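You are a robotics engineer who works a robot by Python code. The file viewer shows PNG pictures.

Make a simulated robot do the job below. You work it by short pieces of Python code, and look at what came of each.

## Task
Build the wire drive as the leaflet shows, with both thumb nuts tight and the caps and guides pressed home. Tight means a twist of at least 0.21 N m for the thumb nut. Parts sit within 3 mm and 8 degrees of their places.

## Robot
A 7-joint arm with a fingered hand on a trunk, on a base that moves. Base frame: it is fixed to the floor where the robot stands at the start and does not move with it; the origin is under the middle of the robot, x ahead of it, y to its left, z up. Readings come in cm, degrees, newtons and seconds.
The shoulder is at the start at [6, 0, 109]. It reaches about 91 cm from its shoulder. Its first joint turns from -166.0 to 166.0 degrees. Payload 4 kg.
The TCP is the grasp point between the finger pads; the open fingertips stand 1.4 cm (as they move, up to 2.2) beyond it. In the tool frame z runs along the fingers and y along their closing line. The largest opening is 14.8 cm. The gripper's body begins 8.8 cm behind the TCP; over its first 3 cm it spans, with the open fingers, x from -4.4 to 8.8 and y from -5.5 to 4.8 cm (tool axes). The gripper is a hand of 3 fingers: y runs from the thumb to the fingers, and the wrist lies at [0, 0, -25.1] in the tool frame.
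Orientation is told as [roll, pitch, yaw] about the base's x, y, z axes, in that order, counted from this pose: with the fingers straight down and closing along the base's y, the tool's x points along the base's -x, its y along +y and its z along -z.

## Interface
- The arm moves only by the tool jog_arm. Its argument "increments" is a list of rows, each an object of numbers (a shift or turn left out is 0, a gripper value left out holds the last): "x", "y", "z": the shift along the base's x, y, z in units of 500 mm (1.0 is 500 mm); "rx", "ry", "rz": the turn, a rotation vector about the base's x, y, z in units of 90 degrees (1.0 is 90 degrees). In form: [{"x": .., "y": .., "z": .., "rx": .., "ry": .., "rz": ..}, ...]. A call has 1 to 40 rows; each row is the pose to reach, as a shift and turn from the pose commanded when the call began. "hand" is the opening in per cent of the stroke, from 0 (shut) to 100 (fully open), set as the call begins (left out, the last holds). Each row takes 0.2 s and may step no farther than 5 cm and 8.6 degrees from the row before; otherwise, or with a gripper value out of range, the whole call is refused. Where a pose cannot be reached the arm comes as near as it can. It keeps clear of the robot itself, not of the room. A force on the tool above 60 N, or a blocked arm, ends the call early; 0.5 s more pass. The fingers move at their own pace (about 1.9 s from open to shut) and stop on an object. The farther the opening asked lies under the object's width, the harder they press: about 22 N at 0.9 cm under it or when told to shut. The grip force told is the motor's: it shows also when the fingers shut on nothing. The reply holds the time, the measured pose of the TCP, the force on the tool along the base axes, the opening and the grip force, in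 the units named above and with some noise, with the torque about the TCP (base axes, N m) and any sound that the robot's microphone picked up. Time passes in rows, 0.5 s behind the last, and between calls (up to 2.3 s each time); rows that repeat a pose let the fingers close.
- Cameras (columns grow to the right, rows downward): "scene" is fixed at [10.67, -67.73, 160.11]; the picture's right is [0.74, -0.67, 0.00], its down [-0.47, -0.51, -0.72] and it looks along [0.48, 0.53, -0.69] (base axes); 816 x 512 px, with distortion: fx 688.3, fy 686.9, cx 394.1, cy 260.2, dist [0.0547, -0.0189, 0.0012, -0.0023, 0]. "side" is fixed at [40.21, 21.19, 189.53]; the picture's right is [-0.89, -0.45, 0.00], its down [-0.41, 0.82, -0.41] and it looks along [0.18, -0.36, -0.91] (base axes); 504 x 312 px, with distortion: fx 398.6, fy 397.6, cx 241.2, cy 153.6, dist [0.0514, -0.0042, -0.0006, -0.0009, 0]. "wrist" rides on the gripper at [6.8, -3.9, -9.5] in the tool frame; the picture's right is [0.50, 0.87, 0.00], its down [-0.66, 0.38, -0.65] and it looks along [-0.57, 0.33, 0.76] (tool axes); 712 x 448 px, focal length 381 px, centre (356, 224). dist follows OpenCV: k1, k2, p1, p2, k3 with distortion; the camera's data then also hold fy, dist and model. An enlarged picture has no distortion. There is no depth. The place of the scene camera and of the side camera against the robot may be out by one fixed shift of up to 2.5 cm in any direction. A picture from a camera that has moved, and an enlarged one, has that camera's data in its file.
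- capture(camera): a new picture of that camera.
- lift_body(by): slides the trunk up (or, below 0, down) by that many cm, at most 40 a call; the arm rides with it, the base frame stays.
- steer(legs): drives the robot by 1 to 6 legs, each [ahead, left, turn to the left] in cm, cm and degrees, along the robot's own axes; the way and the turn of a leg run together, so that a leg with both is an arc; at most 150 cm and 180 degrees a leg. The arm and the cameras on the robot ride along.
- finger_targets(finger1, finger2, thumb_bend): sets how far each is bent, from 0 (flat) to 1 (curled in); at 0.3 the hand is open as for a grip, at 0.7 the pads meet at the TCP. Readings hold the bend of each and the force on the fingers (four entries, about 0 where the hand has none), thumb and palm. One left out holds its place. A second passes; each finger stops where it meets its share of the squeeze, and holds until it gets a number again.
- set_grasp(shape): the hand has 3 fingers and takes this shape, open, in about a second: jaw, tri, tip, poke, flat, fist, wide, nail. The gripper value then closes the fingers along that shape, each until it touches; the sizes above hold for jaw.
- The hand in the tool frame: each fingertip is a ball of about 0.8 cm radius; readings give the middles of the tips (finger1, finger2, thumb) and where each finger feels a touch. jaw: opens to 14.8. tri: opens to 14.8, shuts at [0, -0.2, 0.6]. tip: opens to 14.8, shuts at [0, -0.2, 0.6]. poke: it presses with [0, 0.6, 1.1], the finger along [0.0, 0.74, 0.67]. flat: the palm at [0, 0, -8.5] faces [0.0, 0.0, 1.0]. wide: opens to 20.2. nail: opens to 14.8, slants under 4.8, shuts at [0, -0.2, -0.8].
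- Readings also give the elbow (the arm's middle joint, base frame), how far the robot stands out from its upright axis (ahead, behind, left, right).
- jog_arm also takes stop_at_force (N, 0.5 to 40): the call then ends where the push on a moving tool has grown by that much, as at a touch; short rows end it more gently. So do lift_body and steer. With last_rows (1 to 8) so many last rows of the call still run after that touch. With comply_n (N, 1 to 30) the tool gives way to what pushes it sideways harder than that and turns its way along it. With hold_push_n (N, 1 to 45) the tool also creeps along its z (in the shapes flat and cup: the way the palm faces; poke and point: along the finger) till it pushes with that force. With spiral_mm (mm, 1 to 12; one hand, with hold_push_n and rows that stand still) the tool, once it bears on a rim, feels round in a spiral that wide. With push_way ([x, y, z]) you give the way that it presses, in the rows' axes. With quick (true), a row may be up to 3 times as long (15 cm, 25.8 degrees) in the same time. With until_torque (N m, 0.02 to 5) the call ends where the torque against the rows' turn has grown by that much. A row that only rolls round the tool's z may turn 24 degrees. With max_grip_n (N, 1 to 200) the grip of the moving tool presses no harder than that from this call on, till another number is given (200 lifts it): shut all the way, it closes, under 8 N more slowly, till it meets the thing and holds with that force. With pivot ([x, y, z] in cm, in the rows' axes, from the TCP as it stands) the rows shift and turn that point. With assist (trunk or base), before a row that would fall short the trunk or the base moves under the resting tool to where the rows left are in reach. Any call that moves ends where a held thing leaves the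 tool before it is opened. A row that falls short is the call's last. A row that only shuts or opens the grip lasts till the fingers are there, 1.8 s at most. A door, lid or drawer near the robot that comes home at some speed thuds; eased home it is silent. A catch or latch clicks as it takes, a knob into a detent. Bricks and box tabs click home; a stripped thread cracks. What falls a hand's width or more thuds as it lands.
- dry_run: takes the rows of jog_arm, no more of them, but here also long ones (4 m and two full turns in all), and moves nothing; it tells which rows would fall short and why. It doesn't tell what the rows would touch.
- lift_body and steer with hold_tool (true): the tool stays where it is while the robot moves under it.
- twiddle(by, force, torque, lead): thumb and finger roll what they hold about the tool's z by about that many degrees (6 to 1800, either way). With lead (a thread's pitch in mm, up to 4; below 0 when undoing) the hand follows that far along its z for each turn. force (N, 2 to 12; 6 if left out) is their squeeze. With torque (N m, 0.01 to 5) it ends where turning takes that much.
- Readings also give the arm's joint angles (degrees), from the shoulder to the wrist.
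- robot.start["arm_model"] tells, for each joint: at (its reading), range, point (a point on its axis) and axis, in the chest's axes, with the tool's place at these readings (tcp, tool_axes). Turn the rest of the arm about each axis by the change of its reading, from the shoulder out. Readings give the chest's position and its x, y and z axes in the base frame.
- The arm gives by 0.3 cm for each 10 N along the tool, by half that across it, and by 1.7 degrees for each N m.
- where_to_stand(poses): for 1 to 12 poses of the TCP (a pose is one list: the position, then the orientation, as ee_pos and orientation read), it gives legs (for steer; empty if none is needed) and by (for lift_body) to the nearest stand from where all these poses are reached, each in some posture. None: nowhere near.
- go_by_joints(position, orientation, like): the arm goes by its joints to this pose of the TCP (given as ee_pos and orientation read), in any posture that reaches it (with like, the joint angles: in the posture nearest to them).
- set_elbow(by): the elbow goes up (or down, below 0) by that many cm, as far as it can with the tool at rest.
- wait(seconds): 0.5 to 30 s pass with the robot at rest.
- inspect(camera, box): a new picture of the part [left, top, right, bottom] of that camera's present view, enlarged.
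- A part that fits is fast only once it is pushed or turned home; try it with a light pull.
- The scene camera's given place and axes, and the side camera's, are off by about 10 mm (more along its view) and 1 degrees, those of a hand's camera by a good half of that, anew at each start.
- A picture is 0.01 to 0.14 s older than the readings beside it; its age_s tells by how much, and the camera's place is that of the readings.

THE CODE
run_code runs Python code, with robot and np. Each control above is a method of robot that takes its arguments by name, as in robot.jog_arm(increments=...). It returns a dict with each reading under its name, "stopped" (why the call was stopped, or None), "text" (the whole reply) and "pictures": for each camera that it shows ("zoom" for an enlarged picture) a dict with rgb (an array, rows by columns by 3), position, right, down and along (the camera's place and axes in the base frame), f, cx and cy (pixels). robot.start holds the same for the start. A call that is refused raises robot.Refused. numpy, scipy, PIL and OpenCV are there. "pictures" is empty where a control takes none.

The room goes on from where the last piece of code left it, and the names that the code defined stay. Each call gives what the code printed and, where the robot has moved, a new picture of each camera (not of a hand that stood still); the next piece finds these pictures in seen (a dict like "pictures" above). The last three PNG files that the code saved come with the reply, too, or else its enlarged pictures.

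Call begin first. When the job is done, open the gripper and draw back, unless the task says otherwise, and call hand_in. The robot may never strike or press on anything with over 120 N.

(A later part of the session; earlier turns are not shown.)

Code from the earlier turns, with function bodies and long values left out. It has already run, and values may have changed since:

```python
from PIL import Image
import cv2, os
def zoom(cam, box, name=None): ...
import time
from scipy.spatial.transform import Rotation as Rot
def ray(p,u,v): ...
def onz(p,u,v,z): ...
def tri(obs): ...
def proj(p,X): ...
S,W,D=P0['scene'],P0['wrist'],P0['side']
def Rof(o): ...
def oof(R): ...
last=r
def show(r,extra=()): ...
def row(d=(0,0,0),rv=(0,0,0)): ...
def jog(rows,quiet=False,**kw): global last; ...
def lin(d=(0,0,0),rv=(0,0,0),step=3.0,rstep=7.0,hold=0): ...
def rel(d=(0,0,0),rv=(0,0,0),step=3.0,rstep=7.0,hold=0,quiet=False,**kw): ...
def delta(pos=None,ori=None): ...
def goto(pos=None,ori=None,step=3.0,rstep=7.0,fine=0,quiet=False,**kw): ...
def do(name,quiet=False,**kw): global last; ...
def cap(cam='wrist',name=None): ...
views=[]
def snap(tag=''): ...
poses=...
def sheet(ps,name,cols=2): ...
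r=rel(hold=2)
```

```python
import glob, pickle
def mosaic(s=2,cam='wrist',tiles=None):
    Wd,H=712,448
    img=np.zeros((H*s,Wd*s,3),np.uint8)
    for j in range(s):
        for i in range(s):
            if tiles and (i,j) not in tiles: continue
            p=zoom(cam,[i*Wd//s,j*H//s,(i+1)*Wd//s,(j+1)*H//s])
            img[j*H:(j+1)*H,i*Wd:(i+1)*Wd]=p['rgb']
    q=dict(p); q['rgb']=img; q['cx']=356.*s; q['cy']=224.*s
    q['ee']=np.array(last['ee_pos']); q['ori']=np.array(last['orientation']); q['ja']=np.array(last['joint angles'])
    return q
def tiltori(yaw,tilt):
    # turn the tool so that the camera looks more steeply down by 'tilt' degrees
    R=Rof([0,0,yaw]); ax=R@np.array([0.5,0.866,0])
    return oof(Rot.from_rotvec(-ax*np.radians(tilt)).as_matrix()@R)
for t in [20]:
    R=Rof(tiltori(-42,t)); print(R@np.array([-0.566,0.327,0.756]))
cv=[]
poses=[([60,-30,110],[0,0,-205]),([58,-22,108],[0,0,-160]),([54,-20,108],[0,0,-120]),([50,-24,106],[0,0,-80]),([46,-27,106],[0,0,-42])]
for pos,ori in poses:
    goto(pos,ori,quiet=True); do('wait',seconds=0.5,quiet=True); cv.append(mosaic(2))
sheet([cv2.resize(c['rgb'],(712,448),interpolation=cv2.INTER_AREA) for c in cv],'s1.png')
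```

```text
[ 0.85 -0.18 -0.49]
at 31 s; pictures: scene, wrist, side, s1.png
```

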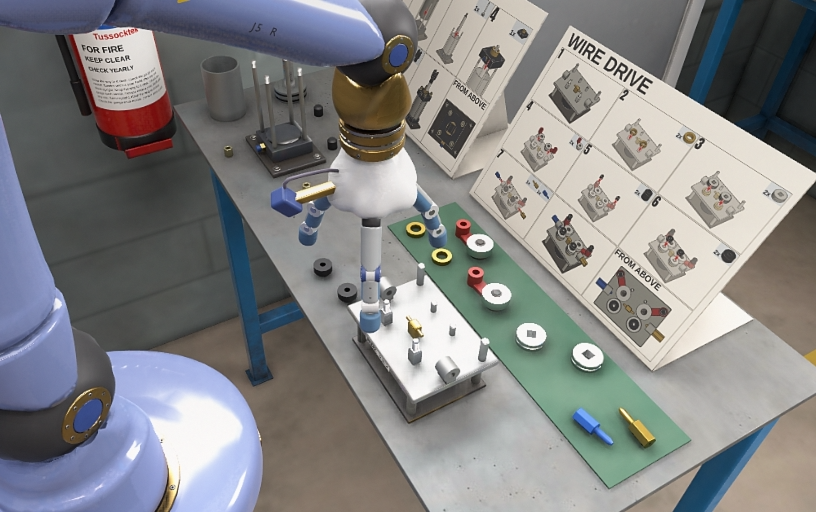

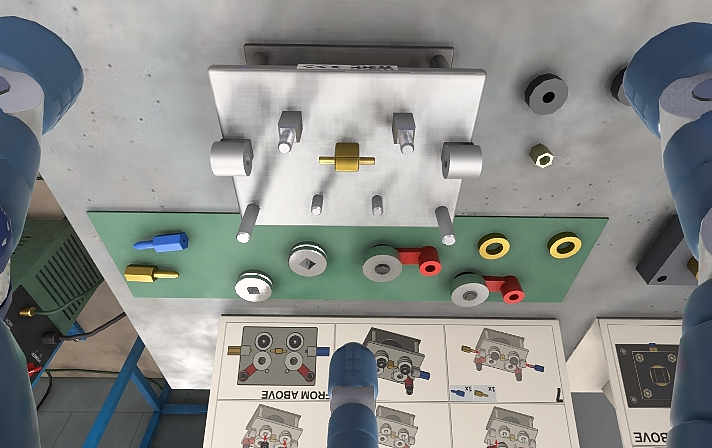

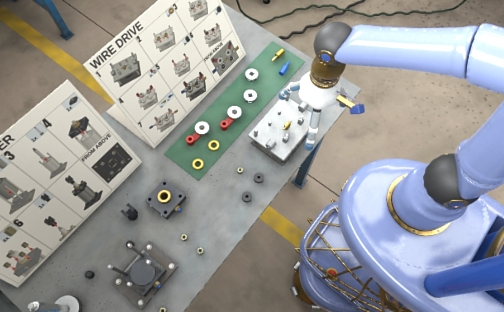

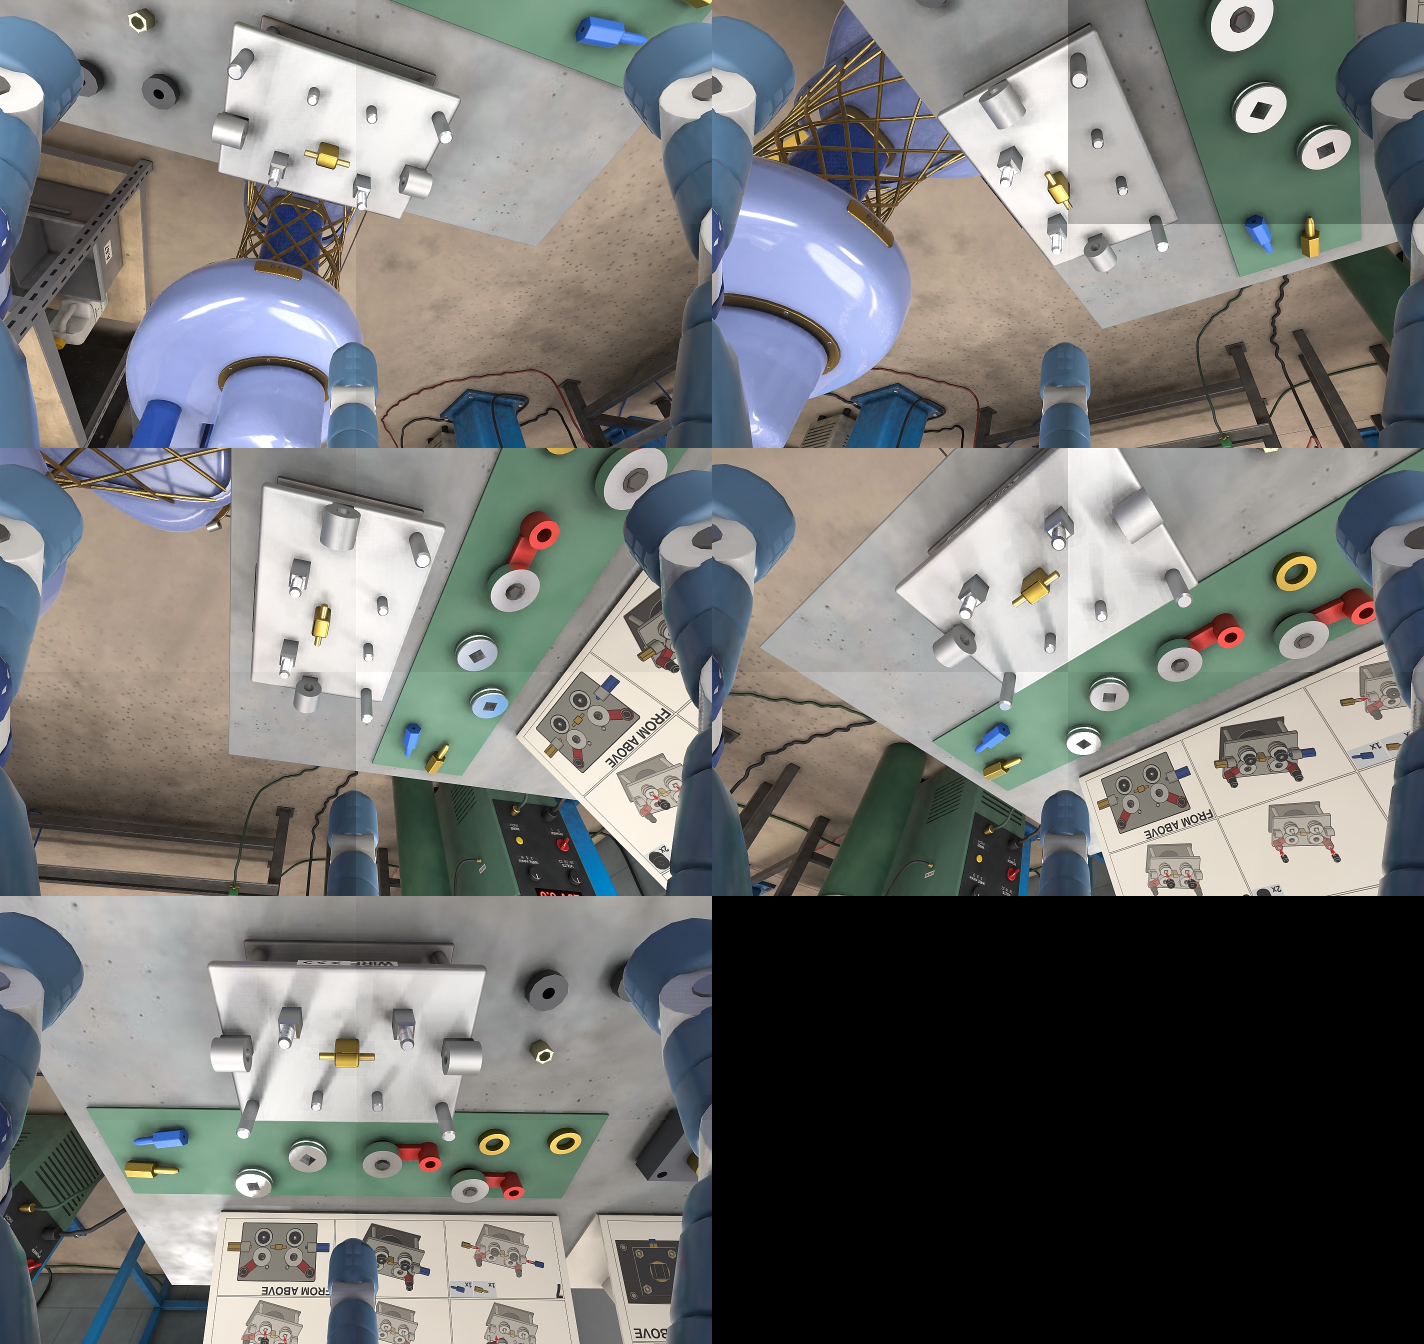

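```python
poses=[([50,-28,108],tiltori(-42,-25)),([52,-24,109],tiltori(-110,-22)),([42,-27,108],tiltori(-50,12)),([48,-35,107],[0,0,0]),([52,-38,108],[0,0,35]),([52,-32,110],tiltori(25,-22))]
for pos,ori in poses:
    goto(pos,ori,quiet=True); do('wait',seconds=0.5,quiet=True); print(last['ee_pos'],last['orientation'],last['joint angles']); cv.append(mosaic(2))
sheet([cv2.resize(c['rgb'],(712,448),interpolation=cv2.INTER_AREA) for c in cv[5:]],'s1.png')
pickle.dump(cv,open('cv.pkl','wb'))
```

```text
[50.06, -27.73, 107.68] [-13.0, 21.9, -44.4] [-26.7, 24.5, -30.5, 89.3, 10.6, 94.7, -66.2]
[52.06, -24.14, 109.04] [-11.2, 18.6, -112.1] [-31.8, 13.9, -39.2, 101.2, 27.8, 80.7, -7.1]
[42.1, -26.83, 107.96] [5.9, -10.3, -50.7] [-43.9, -21.7, -27.7, 132.0, -17.7, 57.6, -27.1]
[47.89, -35.18, 107.04] [0.0, 0.2, 0.4] [-52.1, 7.0, -63.1, 111.4, 6.8, 65.7, -116.3]
[51.86, -37.76, 107.93] [-0.1, -0.1, 34.7] [-36.5, 15.9, -53.5, 100.9, 13.6, 69.9, -157.7]
[52.11, -32.19, 110.17] [-11.3, 18.8, 23.3] [-55.2, 24.0, -58.8, 93.9, -0.1, 81.0, -130.0]
at 45 s; pictures: scene, wrist, side, s1.png
```

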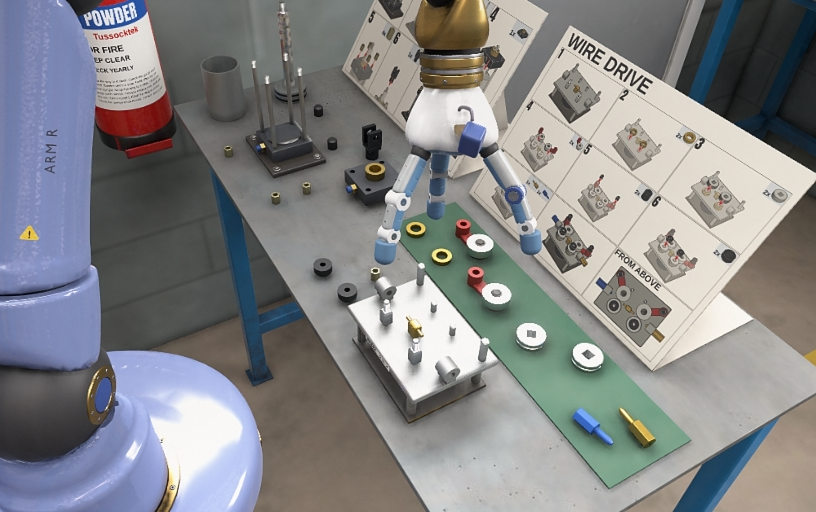

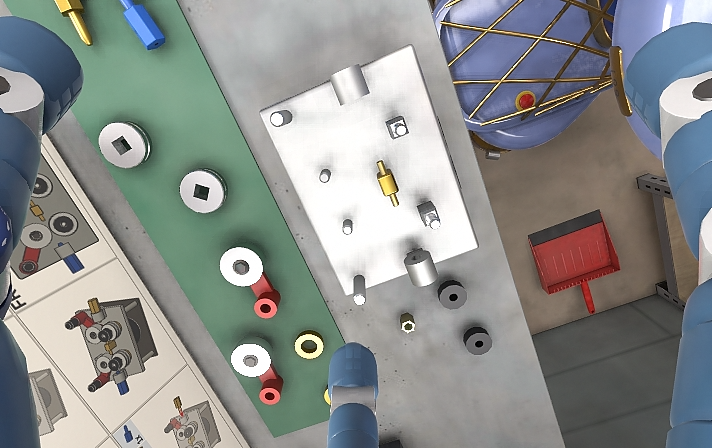

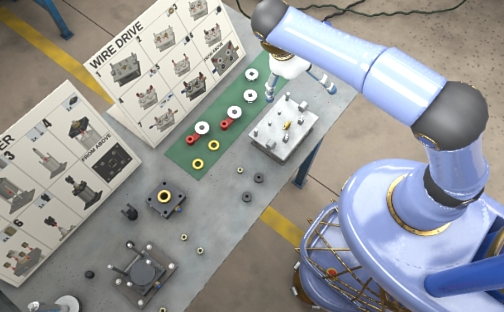

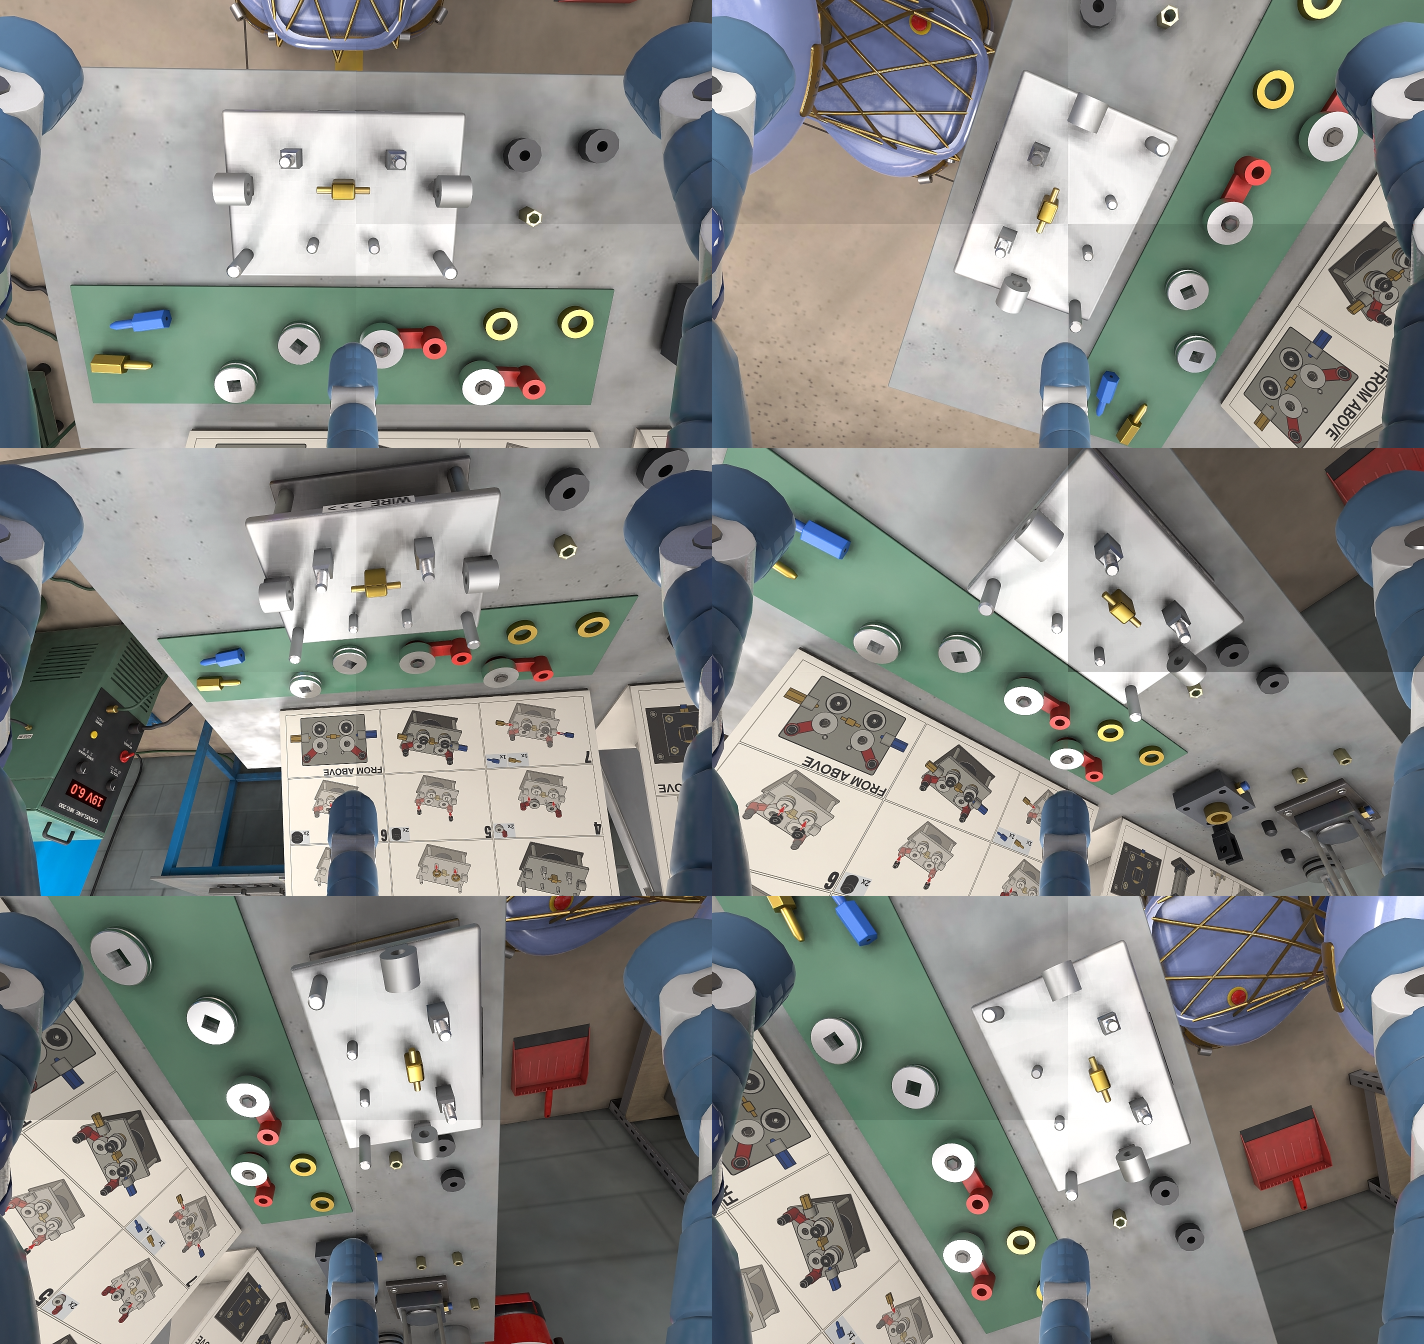

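```python
from scipy.optimize import least_squares
from scipy.sparse import lil_matrix
def camR(p):
    M=np.stack([p['right'],p['down'],p['along']],1); U,_,Vt=np.linalg.svd(M); return U@Vt
def rays(p,uv):
    uv=np.atleast_2d(uv).astype(float)
    d=np.c_[(uv[:,0]-p['cx'])/p['f'],(uv[:,1]-p['cy'])/p['f'],np.ones(len(uv))]@camR(p).T
    return d/np.linalg.norm(d,axis=1)[:,None]
hm=np.full((896,1424),255,np.uint8)
cv2.fillPoly(hm,[np.array(q)*2 for q in ([[0,10],[60,20],[90,70],[80,110],[50,135],[45,250],[15,300],[50,448],[0,448]],[[712,15],[650,25],[618,65],[625,110],[655,140],[670,250],[680,300],[665,448],[712,448]],[[325,448],[325,350],[350,336],[382,350],[384,448]])],0)
hm[444:452]=0; hm[:,708:716]=0
sift=cv2.SIFT_create(nfeatures=6000,contrastThreshold=0.015,enable_precise_upscale=True)
feats=[]
for c in cv:
    g=cv2.cvtColor(c['rgb'],cv2.COLOR_RGB2GRAY); k,d=sift.detectAndCompute(g,hm)
    feats.append((np.array([q.pt for q in k])+0.5,d))
print([len(f[0]) for f in feats])
bf=cv2.BFMatcher()
pairs=[]
for i in range(len(cv)):
    for j in range(i+1,len(cv)):
        m=bf.knnMatch(feats[i][1],feats[j][1],k=2)
        m=np.array([(a.queryIdx,a.trainIdx) for a,b in m if a.distance<0.7*b.distance])
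        if len(m)<3: continue
        a=feats[i][0][m[:,0]]; b=feats[j][0][m[:,1]]
        da=rays(cv[i],a); db=rays(cv[j],b); t=cv[j]['position']-cv[i]['position']
        n=np.cross(da,db); nn=np.linalg.norm(n,axis=1)
        s=np.einsum('ij,ij->i',np.cross(t,db),n)/nn**2; u=np.einsum('ij,ij->i',np.cross(t,da),n)/nn**2
        dist=np.abs(n@t)/nn
        ok=(s>12)&(u>12)&(s<300)&(dist<0.8+0.025*s)
        if ok.sum()>=8: pairs.append((i,j,a[ok],b[ok]))
print([(i,j,len(a)) for i,j,a,b in pairs])
def corr(p,h,e=None):
    R=camR(p); q=dict(p); pos=np.array(p['position'],float)+R@h[:3]; R=R@Rot.from_rotvec(h[3:6],degrees=True).as_matrix()
    if e is not None:
        pos=pos+e[:3]; R=Rot.from_rotvec(e[3:6],degrees=True).as_matrix()@R
    q['position']=pos; q['right'],q['down'],q['along']=R.T
    if len(h)>6: q['f']=p['f']*(1+h[6]/100)
    return q
def epi(cs):
    out=[]
    for i,j,a,b in pairs:
        da=rays(cs[i],a); db=rays(cs[j],b); t=cs[j]['position']-cs[i]['position']; t=t/np.linalg.norm(t)
        na=np.cross(t,da); nb=np.cross(t,db)
        e=np.einsum('ij,ij->i',na,db)/np.sqrt((na**2).sum(1)+(nb**2).sum(1))
        out.append(e*762)
    return np.concatenate(out)
sol=least_squares(lambda h:epi([corr(c,h) for c in cv]),np.zeros(6),loss='cauchy',f_scale=1.0)
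e=epi([corr(c,sol.x) for c in cv]); print(sol.x,np.median(np.abs(e)),np.median(np.abs(epi(cv))))
```

```text
[1695, 1848, 1734, 1478, 1321, 849, 1828, 1727, 1320, 1216, 1129]
[(0, 1, 100), (0, 2, 11), (0, 5, 8), (0, 6, 13), (1, 2, 114), (1, 5, 9), (1, 6, 26), (1, 10, 8), (2, 3, 174), (2, 4, 62), (2, 5, 15), (2, 6, 190), (2, 7, 55), (2, 8, 58), (2, 9, 26), (2, 10, 26), (3, 4, 169), (3, 5, 42), (3, 6, 115), (3, 7, 161), (3, 8, 158), (3, 9, 45), (3, 10, 79), (4, 5, 43), (4, 6, 68), (4, 7, 276), (4, 8, 157), (4, 9, 59), (4, 10, 56), (5, 6, 65), (5, 7, 29), (5, 8, 23), (5, 10, 54), (6, 7, 45), (6, 8, 71), (6, 9, 42), (6, 10, 81), (7, 8, 132), (7, 9, 56), (7, 10, 47), (8, 9, 130), (8, 10, 76), (9, 10, 135)]
[-0.08 -0.43  1.21  0.66  0.51 -0.53] 0.7946159949682404 1.5072517287545597
at 45 s; pictures: none, as the robot has not moved
```

```python
N=len(cv)
def cams(x): return [corr(c,x[:6],x[6+6*i:12+6*i]) for i,c in enumerate(cv)]
def res(x):
    e=epi(cams(x)); e=np.sign(e)*np.sqrt(np.log1p((e/0.4)**2))
    E=x[6:].reshape(-1,6)
    return np.r_[e,(E[:,:3]/0.07).ravel(),(E[:,3:]/0.12).ravel(),x[:3]/0.5,x[3:6]/0.6]
x0=np.r_[sol.x,np.zeros(6*N)]
s2=least_squares(res,x0)
print(s2.x[:6],np.median(np.abs(epi(cams(s2.x)))))
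cov=np.linalg.inv(s2.jac.T@s2.jac); print(np.sqrt(np.diag(cov))[:6])
camT=np.array([6.8,-3.9,-9.5])
Rtc=np.stack([[0.5,0.866,0],[-0.655,0.378,-0.654],[-0.566,0.327,0.7565]],1); U,_,Vt=np.linalg.svd(Rtc); Rtc=U@Vt
np.set_printoptions(precision=3)
for i,c in enumerate(cv):
    R=Rof(c['ori']); dp=c['ee']+R@camT-c['position']; dr=Rot.from_matrix(R@Rtc@camR(c).T).as_rotvec(degrees=True)
    print(i,s2.x[6+6*i:12+6*i],' ee-cam',dp,dr)
```

```text
[-0.03 -0.27  0.89  0.59  0.38 -0.38] 0.1522475396350296
[0.04 0.07 0.22 0.04 0.1  0.13]
0 [-0.031 -0.019 -0.003 -0.008 -0.039 -0.001]  ee-cam [0.11  0.081 0.082] [-0.008  0.131 -0.036]
1 [ 0.001  0.01   0.05  -0.083  0.048 -0.032]  ee-cam [0.117 0.043 0.   ] [-0.076  0.077  0.005]
2 [ 0.002  0.057 -0.076 -0.025 -0.089  0.022]  ee-cam [ 0.067  0.09  -0.063] [-0.08  -0.088  0.145]
3 [ 0.08  -0.002  0.071 -0.064  0.028 -0.044]  ee-cam [0.014 0.037 0.164] [-0.041  0.03  -0.14 ]
4 [ 0.077  0.078  0.13  -0.016  0.098 -0.04 ]  ee-cam [0.007 0.026 0.26 ] [-0.016  0.117 -0.002]
5 [-0.082  0.008 -0.025  0.023  0.001 -0.084]  ee-cam [-0.021  0.022  0.039] [ 0.073  0.129 -0.094]
6 [-0.013 -0.051 -0.012  0.103 -0.01   0.032]  ee-cam [ 0.021 -0.091  0.029] [ 0.118 -0.112  0.054]
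7 [-0.075  0.011  0.026 -0.036 -0.02   0.016]  ee-cam [-0.01   0.184  0.027] [-0.052  0.027 -0.129]
8 [-0.004 -0.067 -0.003  0.025 -0.05   0.054]  ee-cam [-0.069  0.023  0.054] [ 0.    -0.056  0.06 ]
9 [ 0.088  0.033 -0.031  0.03  -0.043  0.063]  ee-cam [-0.103  0.127 -0.065] [ 0.021 -0.074  0.068]
10 [-0.044 -0.059 -0.127 -0.075  0.016  0.016]  ee-cam [-0.062 -0.054 -0.066] [-0.043 -0.055  0.112]
at 45 s; pictures: none, as the robot has not moved
```

```python
allv=views+cv
camTn=np.mean([Rof(v['ori']).T@(v['position']-v['ee']) for v in allv],0)
Rtcn=Rot.from_matrix([Rof(v['ori']).T@camR(v) for v in allv]).mean().as_matrix()
print(camTn,Rtcn)
def toolpose(p):
    R1=Rof(p['ori']); R2=camR(p)@Rtcn.T
    R=Rot.from_matrix([R1,R2]).mean().as_matrix()
    return (p['ee']+p['position']-R@camTn)/2,R
def setcam(p,pos,R):
    q=dict(p); q['position']=np.array(pos); q['right'],q['down'],q['along']=R.T; return q
def avg(p):
    t,R=toolpose(p); return setcam(p,t+R@camTn,R@Rtcn)
cva=[avg(c) for c in cv]
def cams(x): return [corr(c,x[:6],x[6+6*i:12+6*i]) for i,c in enumerate(cva)]
def res(x):
    e=epi(cams(x)); e=np.sign(e)*np.sqrt(np.log1p((e/0.4)**2))*1.5
    E=x[6:].reshape(-1,6)
    return np.r_[e,(E[:,:3]/0.04).ravel(),(E[:,3:]/0.05).ravel(),x[:3]/0.5,x[3:6]/0.6]
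s3=least_squares(res,s2.x)
cov=np.linalg.inv(s3.jac.T@s3.jac)
print(s3.x[:6],np.sqrt(np.diag(cov))[:6],np.median(np.abs(epi(cams(s3.x))))); print(s3.x[6:].reshape(-1,6).std(0))
H=s3.x[:6]; camT=camTn+Rtcn@H[:3]; Rtc=Rtcn@Rot.from_rotvec(H[3:],degrees=True).as_matrix(); print(camT)
CV=cams(s3.x)
def ortho(p,c,z,half,res=0.02,ang=0):
    # top-down picture: up = +x, left = +y (turned by ang)
    hx,hy=(half,half) if np.isscalar(half) else half
    nx,ny=int(2*hx/res),int(2*hy/res)
    a=hx-(np.arange(nx)+0.5)*res; b=hy-(np.arange(ny)+0.5)*res
    A,B=np.meshgrid(a,b,indexing='ij'); ca,sa=np.cos(np.radians(ang)),np.sin(np.radians(ang))
    X=np.stack([c[0]+ca*A-sa*B,c[1]+sa*A+ca*B,np.full(A.shape,z)],-1).reshape(-1,3)
    uv=(proj(p,X)-0.5).reshape(nx,ny,2).astype(np.float32)
    return cv2.remap(p['rgb'],uv[...,0],uv[...,1],cv2.INTER_CUBIC)
# table height from matched points
pts=[]
for i,j,a,b in pairs:
    for u,v in zip(a,b):
        X,e=tri([(CV[i],*u),(CV[j],*v)])
        if e[0]<0.015 and np.linalg.norm(CV[i]['position']-CV[j]['position'])>6: pts.append(X)
pts=np.array(pts); m=(pts[:,2]>85)&(pts[:,2]<99)&(pts[:,0]<70)
print(np.sort(pts[m][:,2]).round(2))
Image.fromarray(CV[5]['rgb']).save('s1.png')
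```

```text
[ 6.73  -3.919 -9.454] [[ 0.5   -0.655 -0.566]
 [ 0.866  0.378  0.327]
 [-0.    -0.654  0.757]]
[ 0.001 -0.306  1.277  0.59   0.349 -0.348] [0.022 0.039 0.134 0.018 0.045 0.06 ] 0.15271146938059896
[0.045 0.035 0.043 0.029 0.043 0.038]
[ 6.208 -3.616 -8.287]
[85.03 85.05 85.13 85.36 85.36 85.37 85.57 85.75 85.76 85.78 85.79 85.79 85.82 85.85 85.91 85.92 85.93 85.93 85.96 85.96 86.   86.01 86.02 86.03 86.04 86.04
 86.06 86.06 86.07 86.08 86.09 86.09 86.09 86.1  86.1  86.11 86.11 86.11 86.12 86.13 86.13 86.14 86.15 86.15 86.16 86.16 86.16 86.17 86.18 86.18 86.18 86.19
 86.24 86.3  86.3  86.36 86.39 86.4  86.4  86.4  86.4  86.4  86.41 86.41 86.43 86.43 86.44 86.45 86.46 86.46 86.46 86.47 86.48 86.48 86.48 86.48 86.48 86.48
 86.49 86.49 86.5  86.5  86.51 86.51 86.52 86.52 86.52 86.52 86.54 86.55 86.56 86.57 86.65 86.75 86.81 86.82 86.87 86.95 87.08 87.35 87.36 87.41 87.45 87.45
 87.58 87.59 89.01 90.67 90.82 90.87 90.91 91.   91.05 91.1  91.12 91.59 92.53 92.56 92.6  92.6  92.66 92.68 92.68 92.68 92.76 92.78 92.82 92.85 92.99 93.06
 93.06 93.1  93.31 94.04 94.29 94.48]
at 45 s; pictures: s1.png
```

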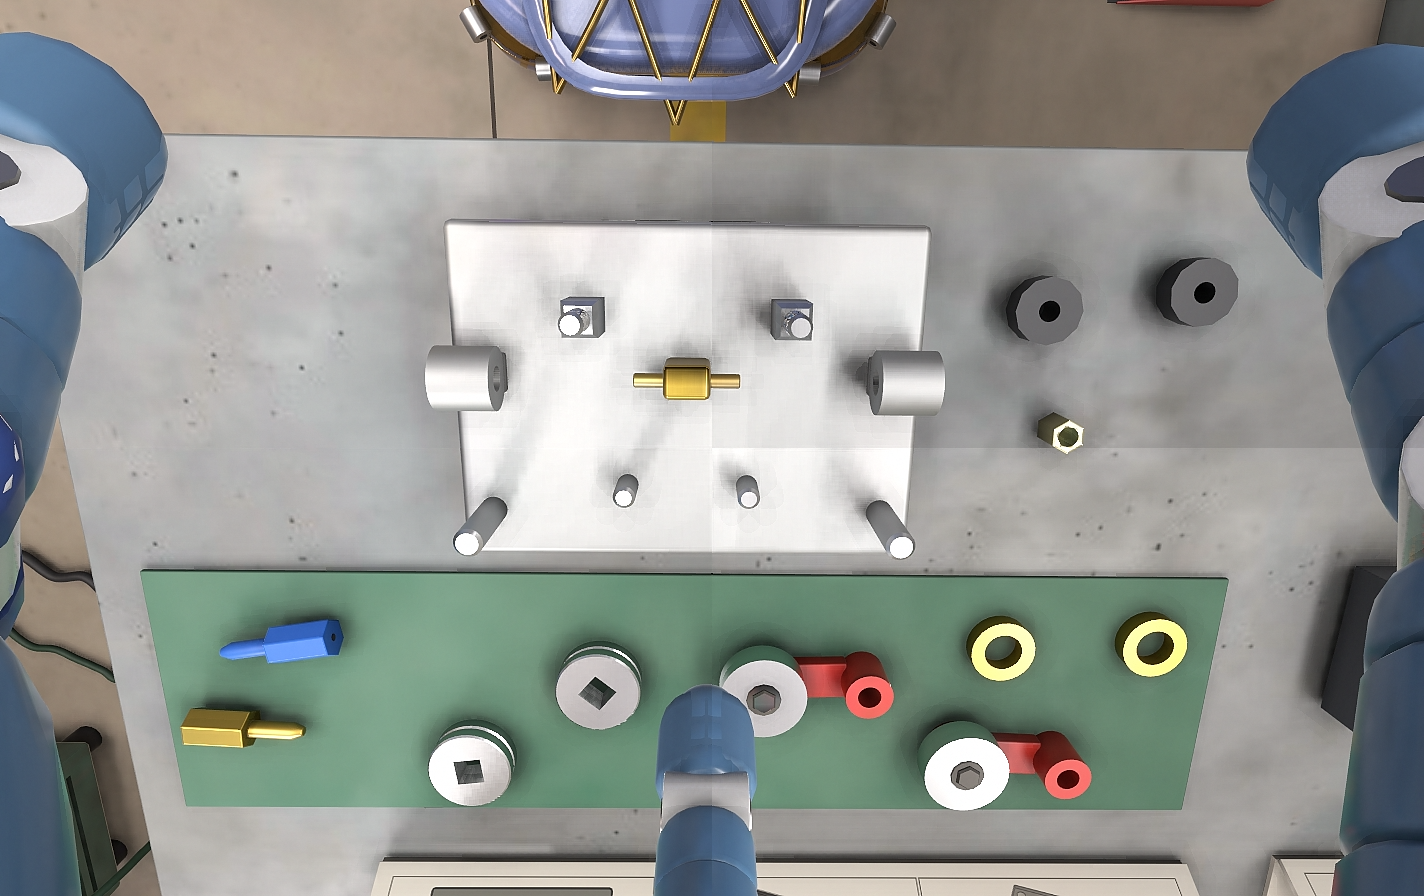

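```python
Image.fromarray(CV[4]['rgb']).save('s1.png'); Image.fromarray(CV[9]['rgb']).save('s2.png')
```

```text
at 45 s; pictures: s1.png, s2.png
```

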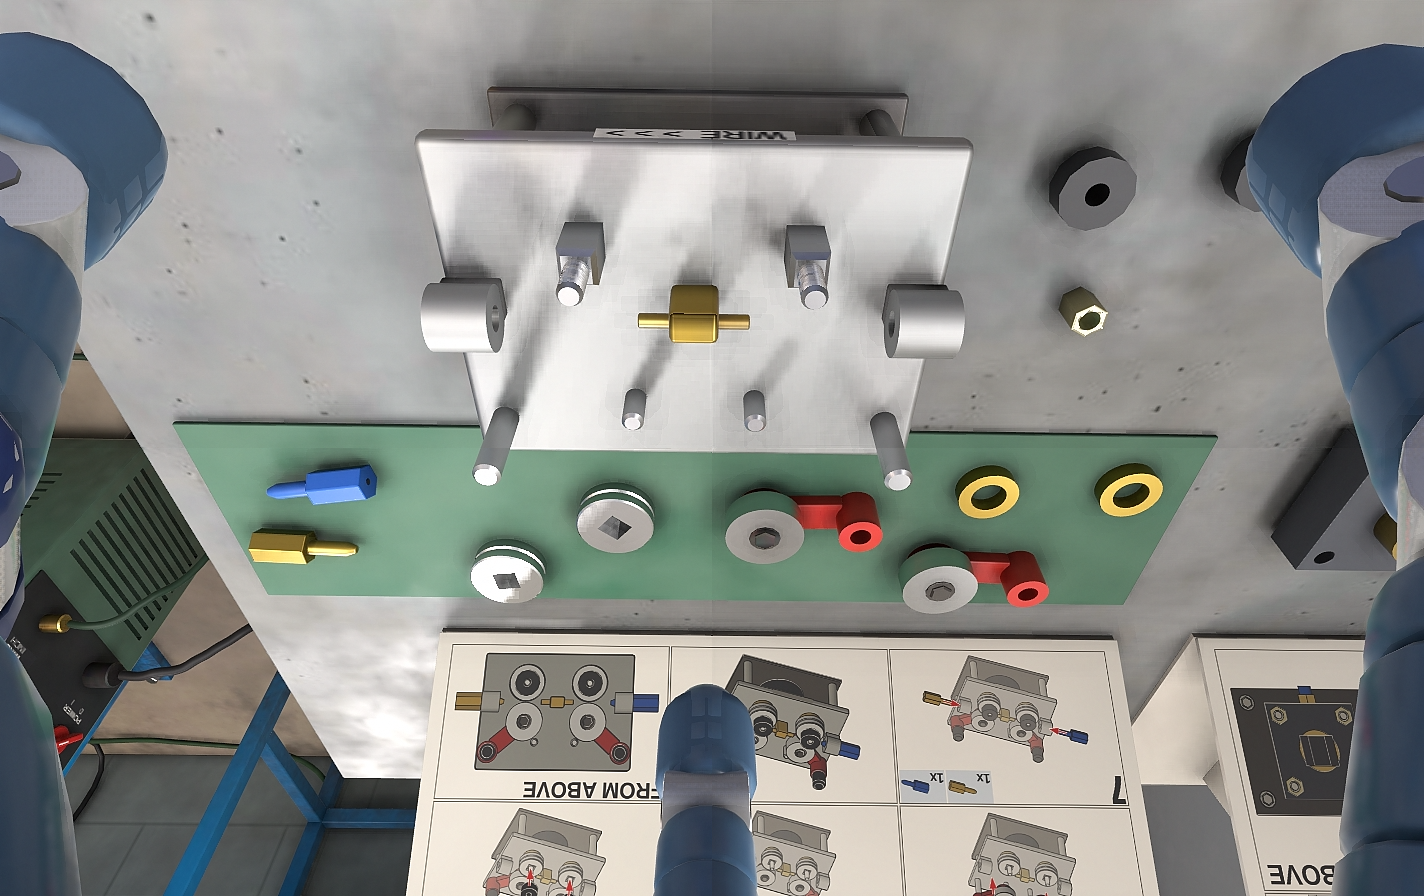

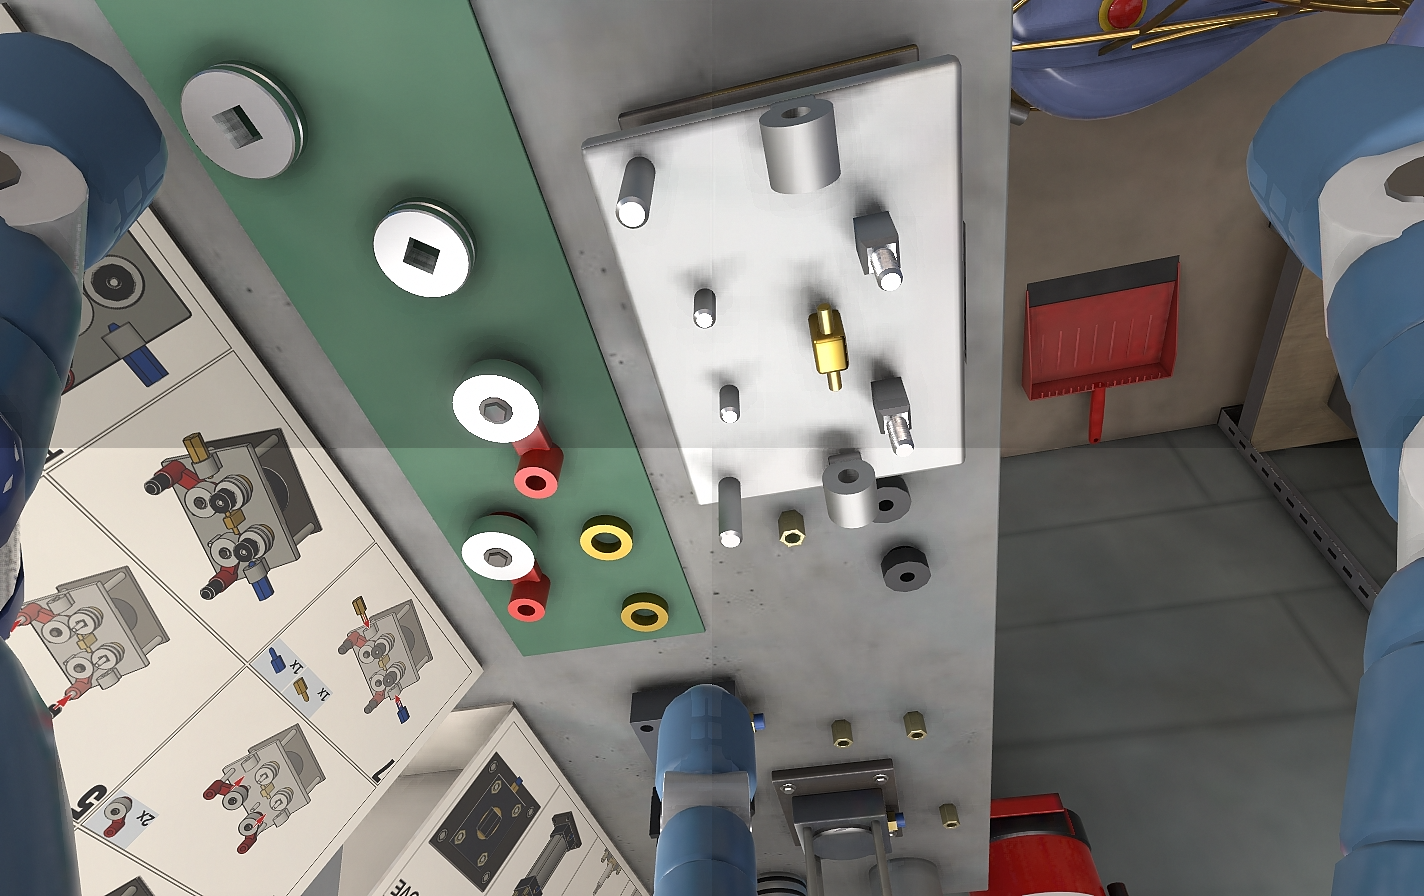

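```python
ob=dict(shR=[(570,324),(570,293),(890,279)],shL=[(800,327),(815,297),(903,448)],
 poR=[(467,543),(486,475),(632,213)],poL=[(901,546),(899,479),(730,538)],
 stR=[(623,497),(633,422),(704,319)],stL=[(749,499),(756,423),(730,416)],
 ring2=[(1003,654),(989,496),(607,542)],ring1=[(1154,650),(1131,495),(645,616)],
 hub2=[(869,697),(860,537),(535,482)],hub1=[(1068,779),(1028,594),(526,610)],
 wh2=[(763,697),(765,537),(495,409)],wh1=[(966,774),(939,589),(498,556)],
 rol1=[(598,692),(616,527),(421,256)],rol2=[(469,772),(507,581),(237,125)],
 nutB=[(1049,311),(1097,194),(885,505)],nutA=[(1205,292),None,(907,577)],
 matA=[(141,571),(174,424),None],matB=[(1228,579),(1217,437),(706,632)],
 plRn=[(446,224),(416,141),(961,62)],plLn=[(930,231),(972,149),(964,462)],
 blueB=[(334,637),(371,484),None],blueT=[(220,652),(267,492),None],brassT=[(305,731),(359,549),None],
 bossL=[(876,383),(892,321),(848,477)])
M={}
for k,o in ob.items():
    X,e=tri([(CV[i],*uv) for i,uv in zip((5,4,9),o) if uv]); M[k]=X; print(k,X.round(2),e)
from scipy.ndimage import map_coordinates, gaussian_filter
def edgepts(p,X,T,w=5,minG=4,sig=0.8):
    # X: 3D points on a curve, T: tangents. Returns the strongest edge along the normal.
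    uv=proj(p,X); tv=proj(p,X+1e-3*T)-uv; tv/=np.linalg.norm(tv,axis=1)[:,None]+1e-12; n=np.c_[tv[:,1],-tv[:,0]]
    s=np.arange(-w-1,w+1.01,0.25); Q=uv[:,None,:]+s[None,:,None]*n[:,None,:]
    Hh,Ww=p['rgb'].shape[:2]
    ok=(Q[...,0].min(1)>2)&(Q[...,0].max(1)<Ww-2)&(Q[...,1].min(1)>2)&(Q[...,1].max(1)<Hh-2)
    if '_g' not in p: p['_g']=gaussian_filter(p['rgb'].astype(np.float32),(sig,sig,0))
    V=np.stack([map_coordinates(p['_g'][...,c],[Q[...,1]-0.5,Q[...,0]-0.5],order=1,mode='nearest') for c in range(3)],-1)
    G=np.linalg.norm(V[:,8:]-V[:,:-8],axis=2)/2/np.sqrt(3); ss=s[4:-4]
    k=(G*(1-0.3*(ss/w)**2)).argmax(1); g=G[np.arange(len(k)),k]
    ok&=(g>minG)&(k>0)&(k<len(ss)-1)
    return uv+ss[k][:,None]*n,n,ok
def fitcurve(ps,fun,x0,ws=(6,4,2.5),prior=None,minG=4,verbose=False):
    x=np.array(x0,float); xp=x.copy()
    for w in ws:
        obs=[]
        for ip,p in enumerate(ps):
            X,T=fun(x,p); q,n,ok=edgepts(p,X,T,w,minG); obs.append((p,q,n,ok))
        def rs(x):
            r=[((proj(p,fun(x,p)[0])-q)*n).sum(1)[ok] for p,q,n,ok in obs]
            if prior is not None: r.append((x-xp)/np.array(prior))
            return np.concatenate(r)
        s=least_squares(rs,x,loss='cauchy',f_scale=0.5); x=s.x
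    r=rs(x); return x,round(float(np.median(np.abs(r))),2),len(r)
th=np.linspace(0,2*np.pi,72,endpoint=False)
def circ(c,r,th=th,R=np.eye(3)):
    return np.array(c)+r*np.c_[np.cos(th),np.sin(th),0*th]@R.T, np.c_[-np.sin(th),np.cos(th),0*th]@R.T
def vis(p,X,m=25):
    u,v=proj(p,X)[0]; return m<u<1424-m and m<v<896-m and all(hm[int(v+a),int(u+b)]>0 for a in(-20,0,20) for b in (-20,0,20))
C={}
for k,r0 in dict(shR=.3,shL=.3,poR=.35,poL=.35,stR=.28,stL=.28,ring1=1.3,ring2=1.3,hub1=1.0,hub2=1.0,wh1=1.8,wh2=1.8,rol1=1.8,rol2=1.8,nutA=.4,nutB=.4).items():
    ps=[p for p in CV if vis(p,M[k])]
    x,e,n=fitcurve(ps,lambda x,p:circ(x[:3],x[3]),np.r_[M[k],r0],ws=(4,3,2)); C[k]=x; print(k,x,e,n,len(ps))
```

```text
shR [ 48.65 -31.68  94.65] [0.02, 0.02, 0.0]
shL [ 50.15 -24.79  94.68] [0.02, 0.01, 0.02]
poR [ 55.   -36.88  94.44] [0.02, 0.01, 0.01]
poL [ 58.12 -22.67  94.33] [0.01, 0.01, 0.0]
stR [ 55.06 -31.74  92.62] [0.03, 0.02, 0.01]
stL [ 56.   -27.38  92.63] [0.03, 0.03, 0.02]
ring2 [ 68.38 -17.03  85.88] [0.1, 0.05, 0.05]
ring1 [69.64 -9.96 85.92] [0.09, 0.04, 0.06]
hub2 [ 68.51 -23.82  87.31] [0.02, 0.01, 0.01]
hub1 [ 74.88 -15.12  87.32] [0.01, 0.01, 0.02]
wh2 [ 67.59 -28.61  87.27] [0.07, 0.03, 0.05]
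wh1 [ 73.59 -19.89  87.28] [0.01, 0.03, 0.03]
rol1 [ 66.21 -36.23  86.45] [0.04, 0.02, 0.03]
rol2 [ 69.17 -43.42  86.44] [0.01, 0.04, 0.05]
nutB [ 52.64 -13.72  86.42] [0.01, 0.01, 0.02]
nutA [53.17 -7.35 86.45] [0.02, 0.02]
matA [ 56.36 -55.91  85.14] [0.02, 0.02]
matB [67.13 -5.96 85.2 ] [0.02, 0.03, 0.02]
plRn [ 44.68 -35.71  91.05] [0.07, 0.02, 0.08]
plLn [ 48.22 -19.47  90.97] [0.06, 0.0, 0.07]
blueB [ 60.9  -47.39  86.44] [0.05, 0.05]
blueT [ 60.75 -53.21  85.96] [0.0, 0.0]
brassT [ 65.65 -50.75  85.93] [0.03, 0.03]
bossL [ 52.79 -22.34  92.57] [0.04, 0.07, 0.06]
shR [ 48.664 -31.677  94.827   0.298] 0.24 695 10
shL [ 50.171 -24.785  94.813   0.298] 0.25 515 8
poR [ 55.014 -36.87   94.53    0.382] 0.24 607 9
poL [ 58.094 -22.695  94.519   0.383] 0.24 616 9
stR [ 55.069 -31.73   92.687   0.279] 0.24 689 10
stL [ 56.015 -27.402  92.68    0.277] 0.24 562 8
ring1 [69.61  -9.948 85.971  1.509] 0.03 360 5
ring2 [ 68.345 -17.05   85.965   1.51 ] 0.02 576 8
hub1 [ 74.842 -15.142  87.377   1.105] 0.02 432 6
hub2 [ 68.482 -23.79   87.37    1.106] 0.02 576 8
wh1 [ 73.573 -19.866  87.373   2.014] 0.02 504 7
wh2 [ 67.565 -28.597  87.369   2.015] 0.22 481 7
rol1 [ 66.185 -36.236  86.475   1.977] 0.39 648 9
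rol2 [ 69.089 -43.331  86.502   1.989] 0.35 710 10
nutA [53.17  -7.404 86.513  0.427] 0.01 288 4
nutB [ 52.646 -13.728  86.476   0.43 ] 0.24 504 7
at 45 s; pictures: none, as the robot has not moved
```

```python
goto([50,-28,110],[0,0,-42.3])
ims=[]
def fz():
    c=proj(S,np.array(last['ee_pos'])+[0,0,4])[0]
    return zoom('scene',[int(c[0]-100),int(c[1]-62),int(c[0]+100),int(c[1]+63)])['rgb']
for sh in ['tip','nail']:
    r=do('set_grasp',shape=sh); print(r['fingertips'],r['bend'])
    for h in [30,15]:
        r=rel(hold=6,hand=h); print(r['fingertips'],r['bend'])
        ims.append(cv2.resize(fz(),(712,448))); ims.append(cap('wrist')['rgb'])
sheet(ims[:4],'s1.png'); sheet(ims[4:],'s2.png')
```

```text
t 48.0 pos [49.96, -28.0, 110.05] ori [-0.2, -0.1, -42.6] F [-0.9, -1.2, -0.3] T [-0.03, 0.07, -0.04] w 14.81 gf 0.0 stop None
   >> joints allow a turn about the tool's z of: [290.0, -110.0]
t 48.9 pos [49.95, -28.0, 110.05] ori [-0.2, -0.1, -42.5] F [-0.2, 0.7, -0.4] T [0.0, 0.0, -0.02] w 14.81 gf 0.1 stop None
[[7.18, 4.07, 0.61], [-7.06, 4.09, 0.6], [0.03, -8.19, 0.59]] [0.3, 0.3, 0.3]
t 52.2 pos [49.95, -27.99, 110.05] ori [-0.2, -0.1, -42.5] F [0.1, -0.05, 0.0] T [-0.02, -0.01, 0.02] w 4.55 gf 0.0 stop None
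   >> joints allow a turn about the tool's z of: [290.0, -110.0]
[[2.56, 1.42, 0.56], [-2.58, 1.44, 0.65], [-0.05, -2.96, 0.63]] [0.58, 0.58, 0.58]
t 54.6 pos [49.95, -27.99, 110.05] ori [-0.2, -0.1, -42.5] F [-0.15, -0.1, -0.06] T [0.01, -0.01, -0.01] w 2.21 gf 0.1 stop None
   >> joints allow a turn about the tool's z of: [290.0, -110.0]
[[1.73, 0.97, 0.58], [-1.73, 0.99, 0.57], [0.03, -1.89, 0.68]] [0.64, 0.64, 0.64]
t 55.5 pos [49.95, -27.99, 110.05] ori [-0.2, -0.1, -42.5] F [0.8, -0.4, 0.3] T [0.01, -0.02, 0.02] w 14.04 gf 0.1 stop None
[[7.02, 4.12, 0.74], [-6.99, 4.09, 0.7], [0.04, -8.11, 0.69]] [0.31, 0.31, 0.32]
t 59.1 pos [49.95, -27.99, 110.05] ori [-0.2, -0.1, -42.5] F [-0.18, 0.02, -0.02] T [0.0, -0.01, 0.04] w 4.17 gf 0.1 stop None
   >> joints allow a turn about the tool's z of: [290.0, -110.0]
[[2.64, 1.51, -0.78], [-2.58, 1.53, -0.79], [0.0, -2.98, -0.81]] [0.62, 0.62, 0.51]
t 61.3 pos [49.95, -27.99, 110.05] ori [-0.2, -0.1, -42.5] F [-0.03, -0.05, 0.01] T [0.0, 0.02, 0.03] w 2.2 gf 0.0 stop None
   >> joints allow a turn about the tool's z of: [290.0, -110.0]
[[1.59, 0.98, -0.81], [-1.59, 0.92, -0.79], [-0.02, -1.87, -0.78]] [0.7, 0.7, 0.57]
at 61 s; pictures: scene, wrist, side, s1.png, s2.png
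```

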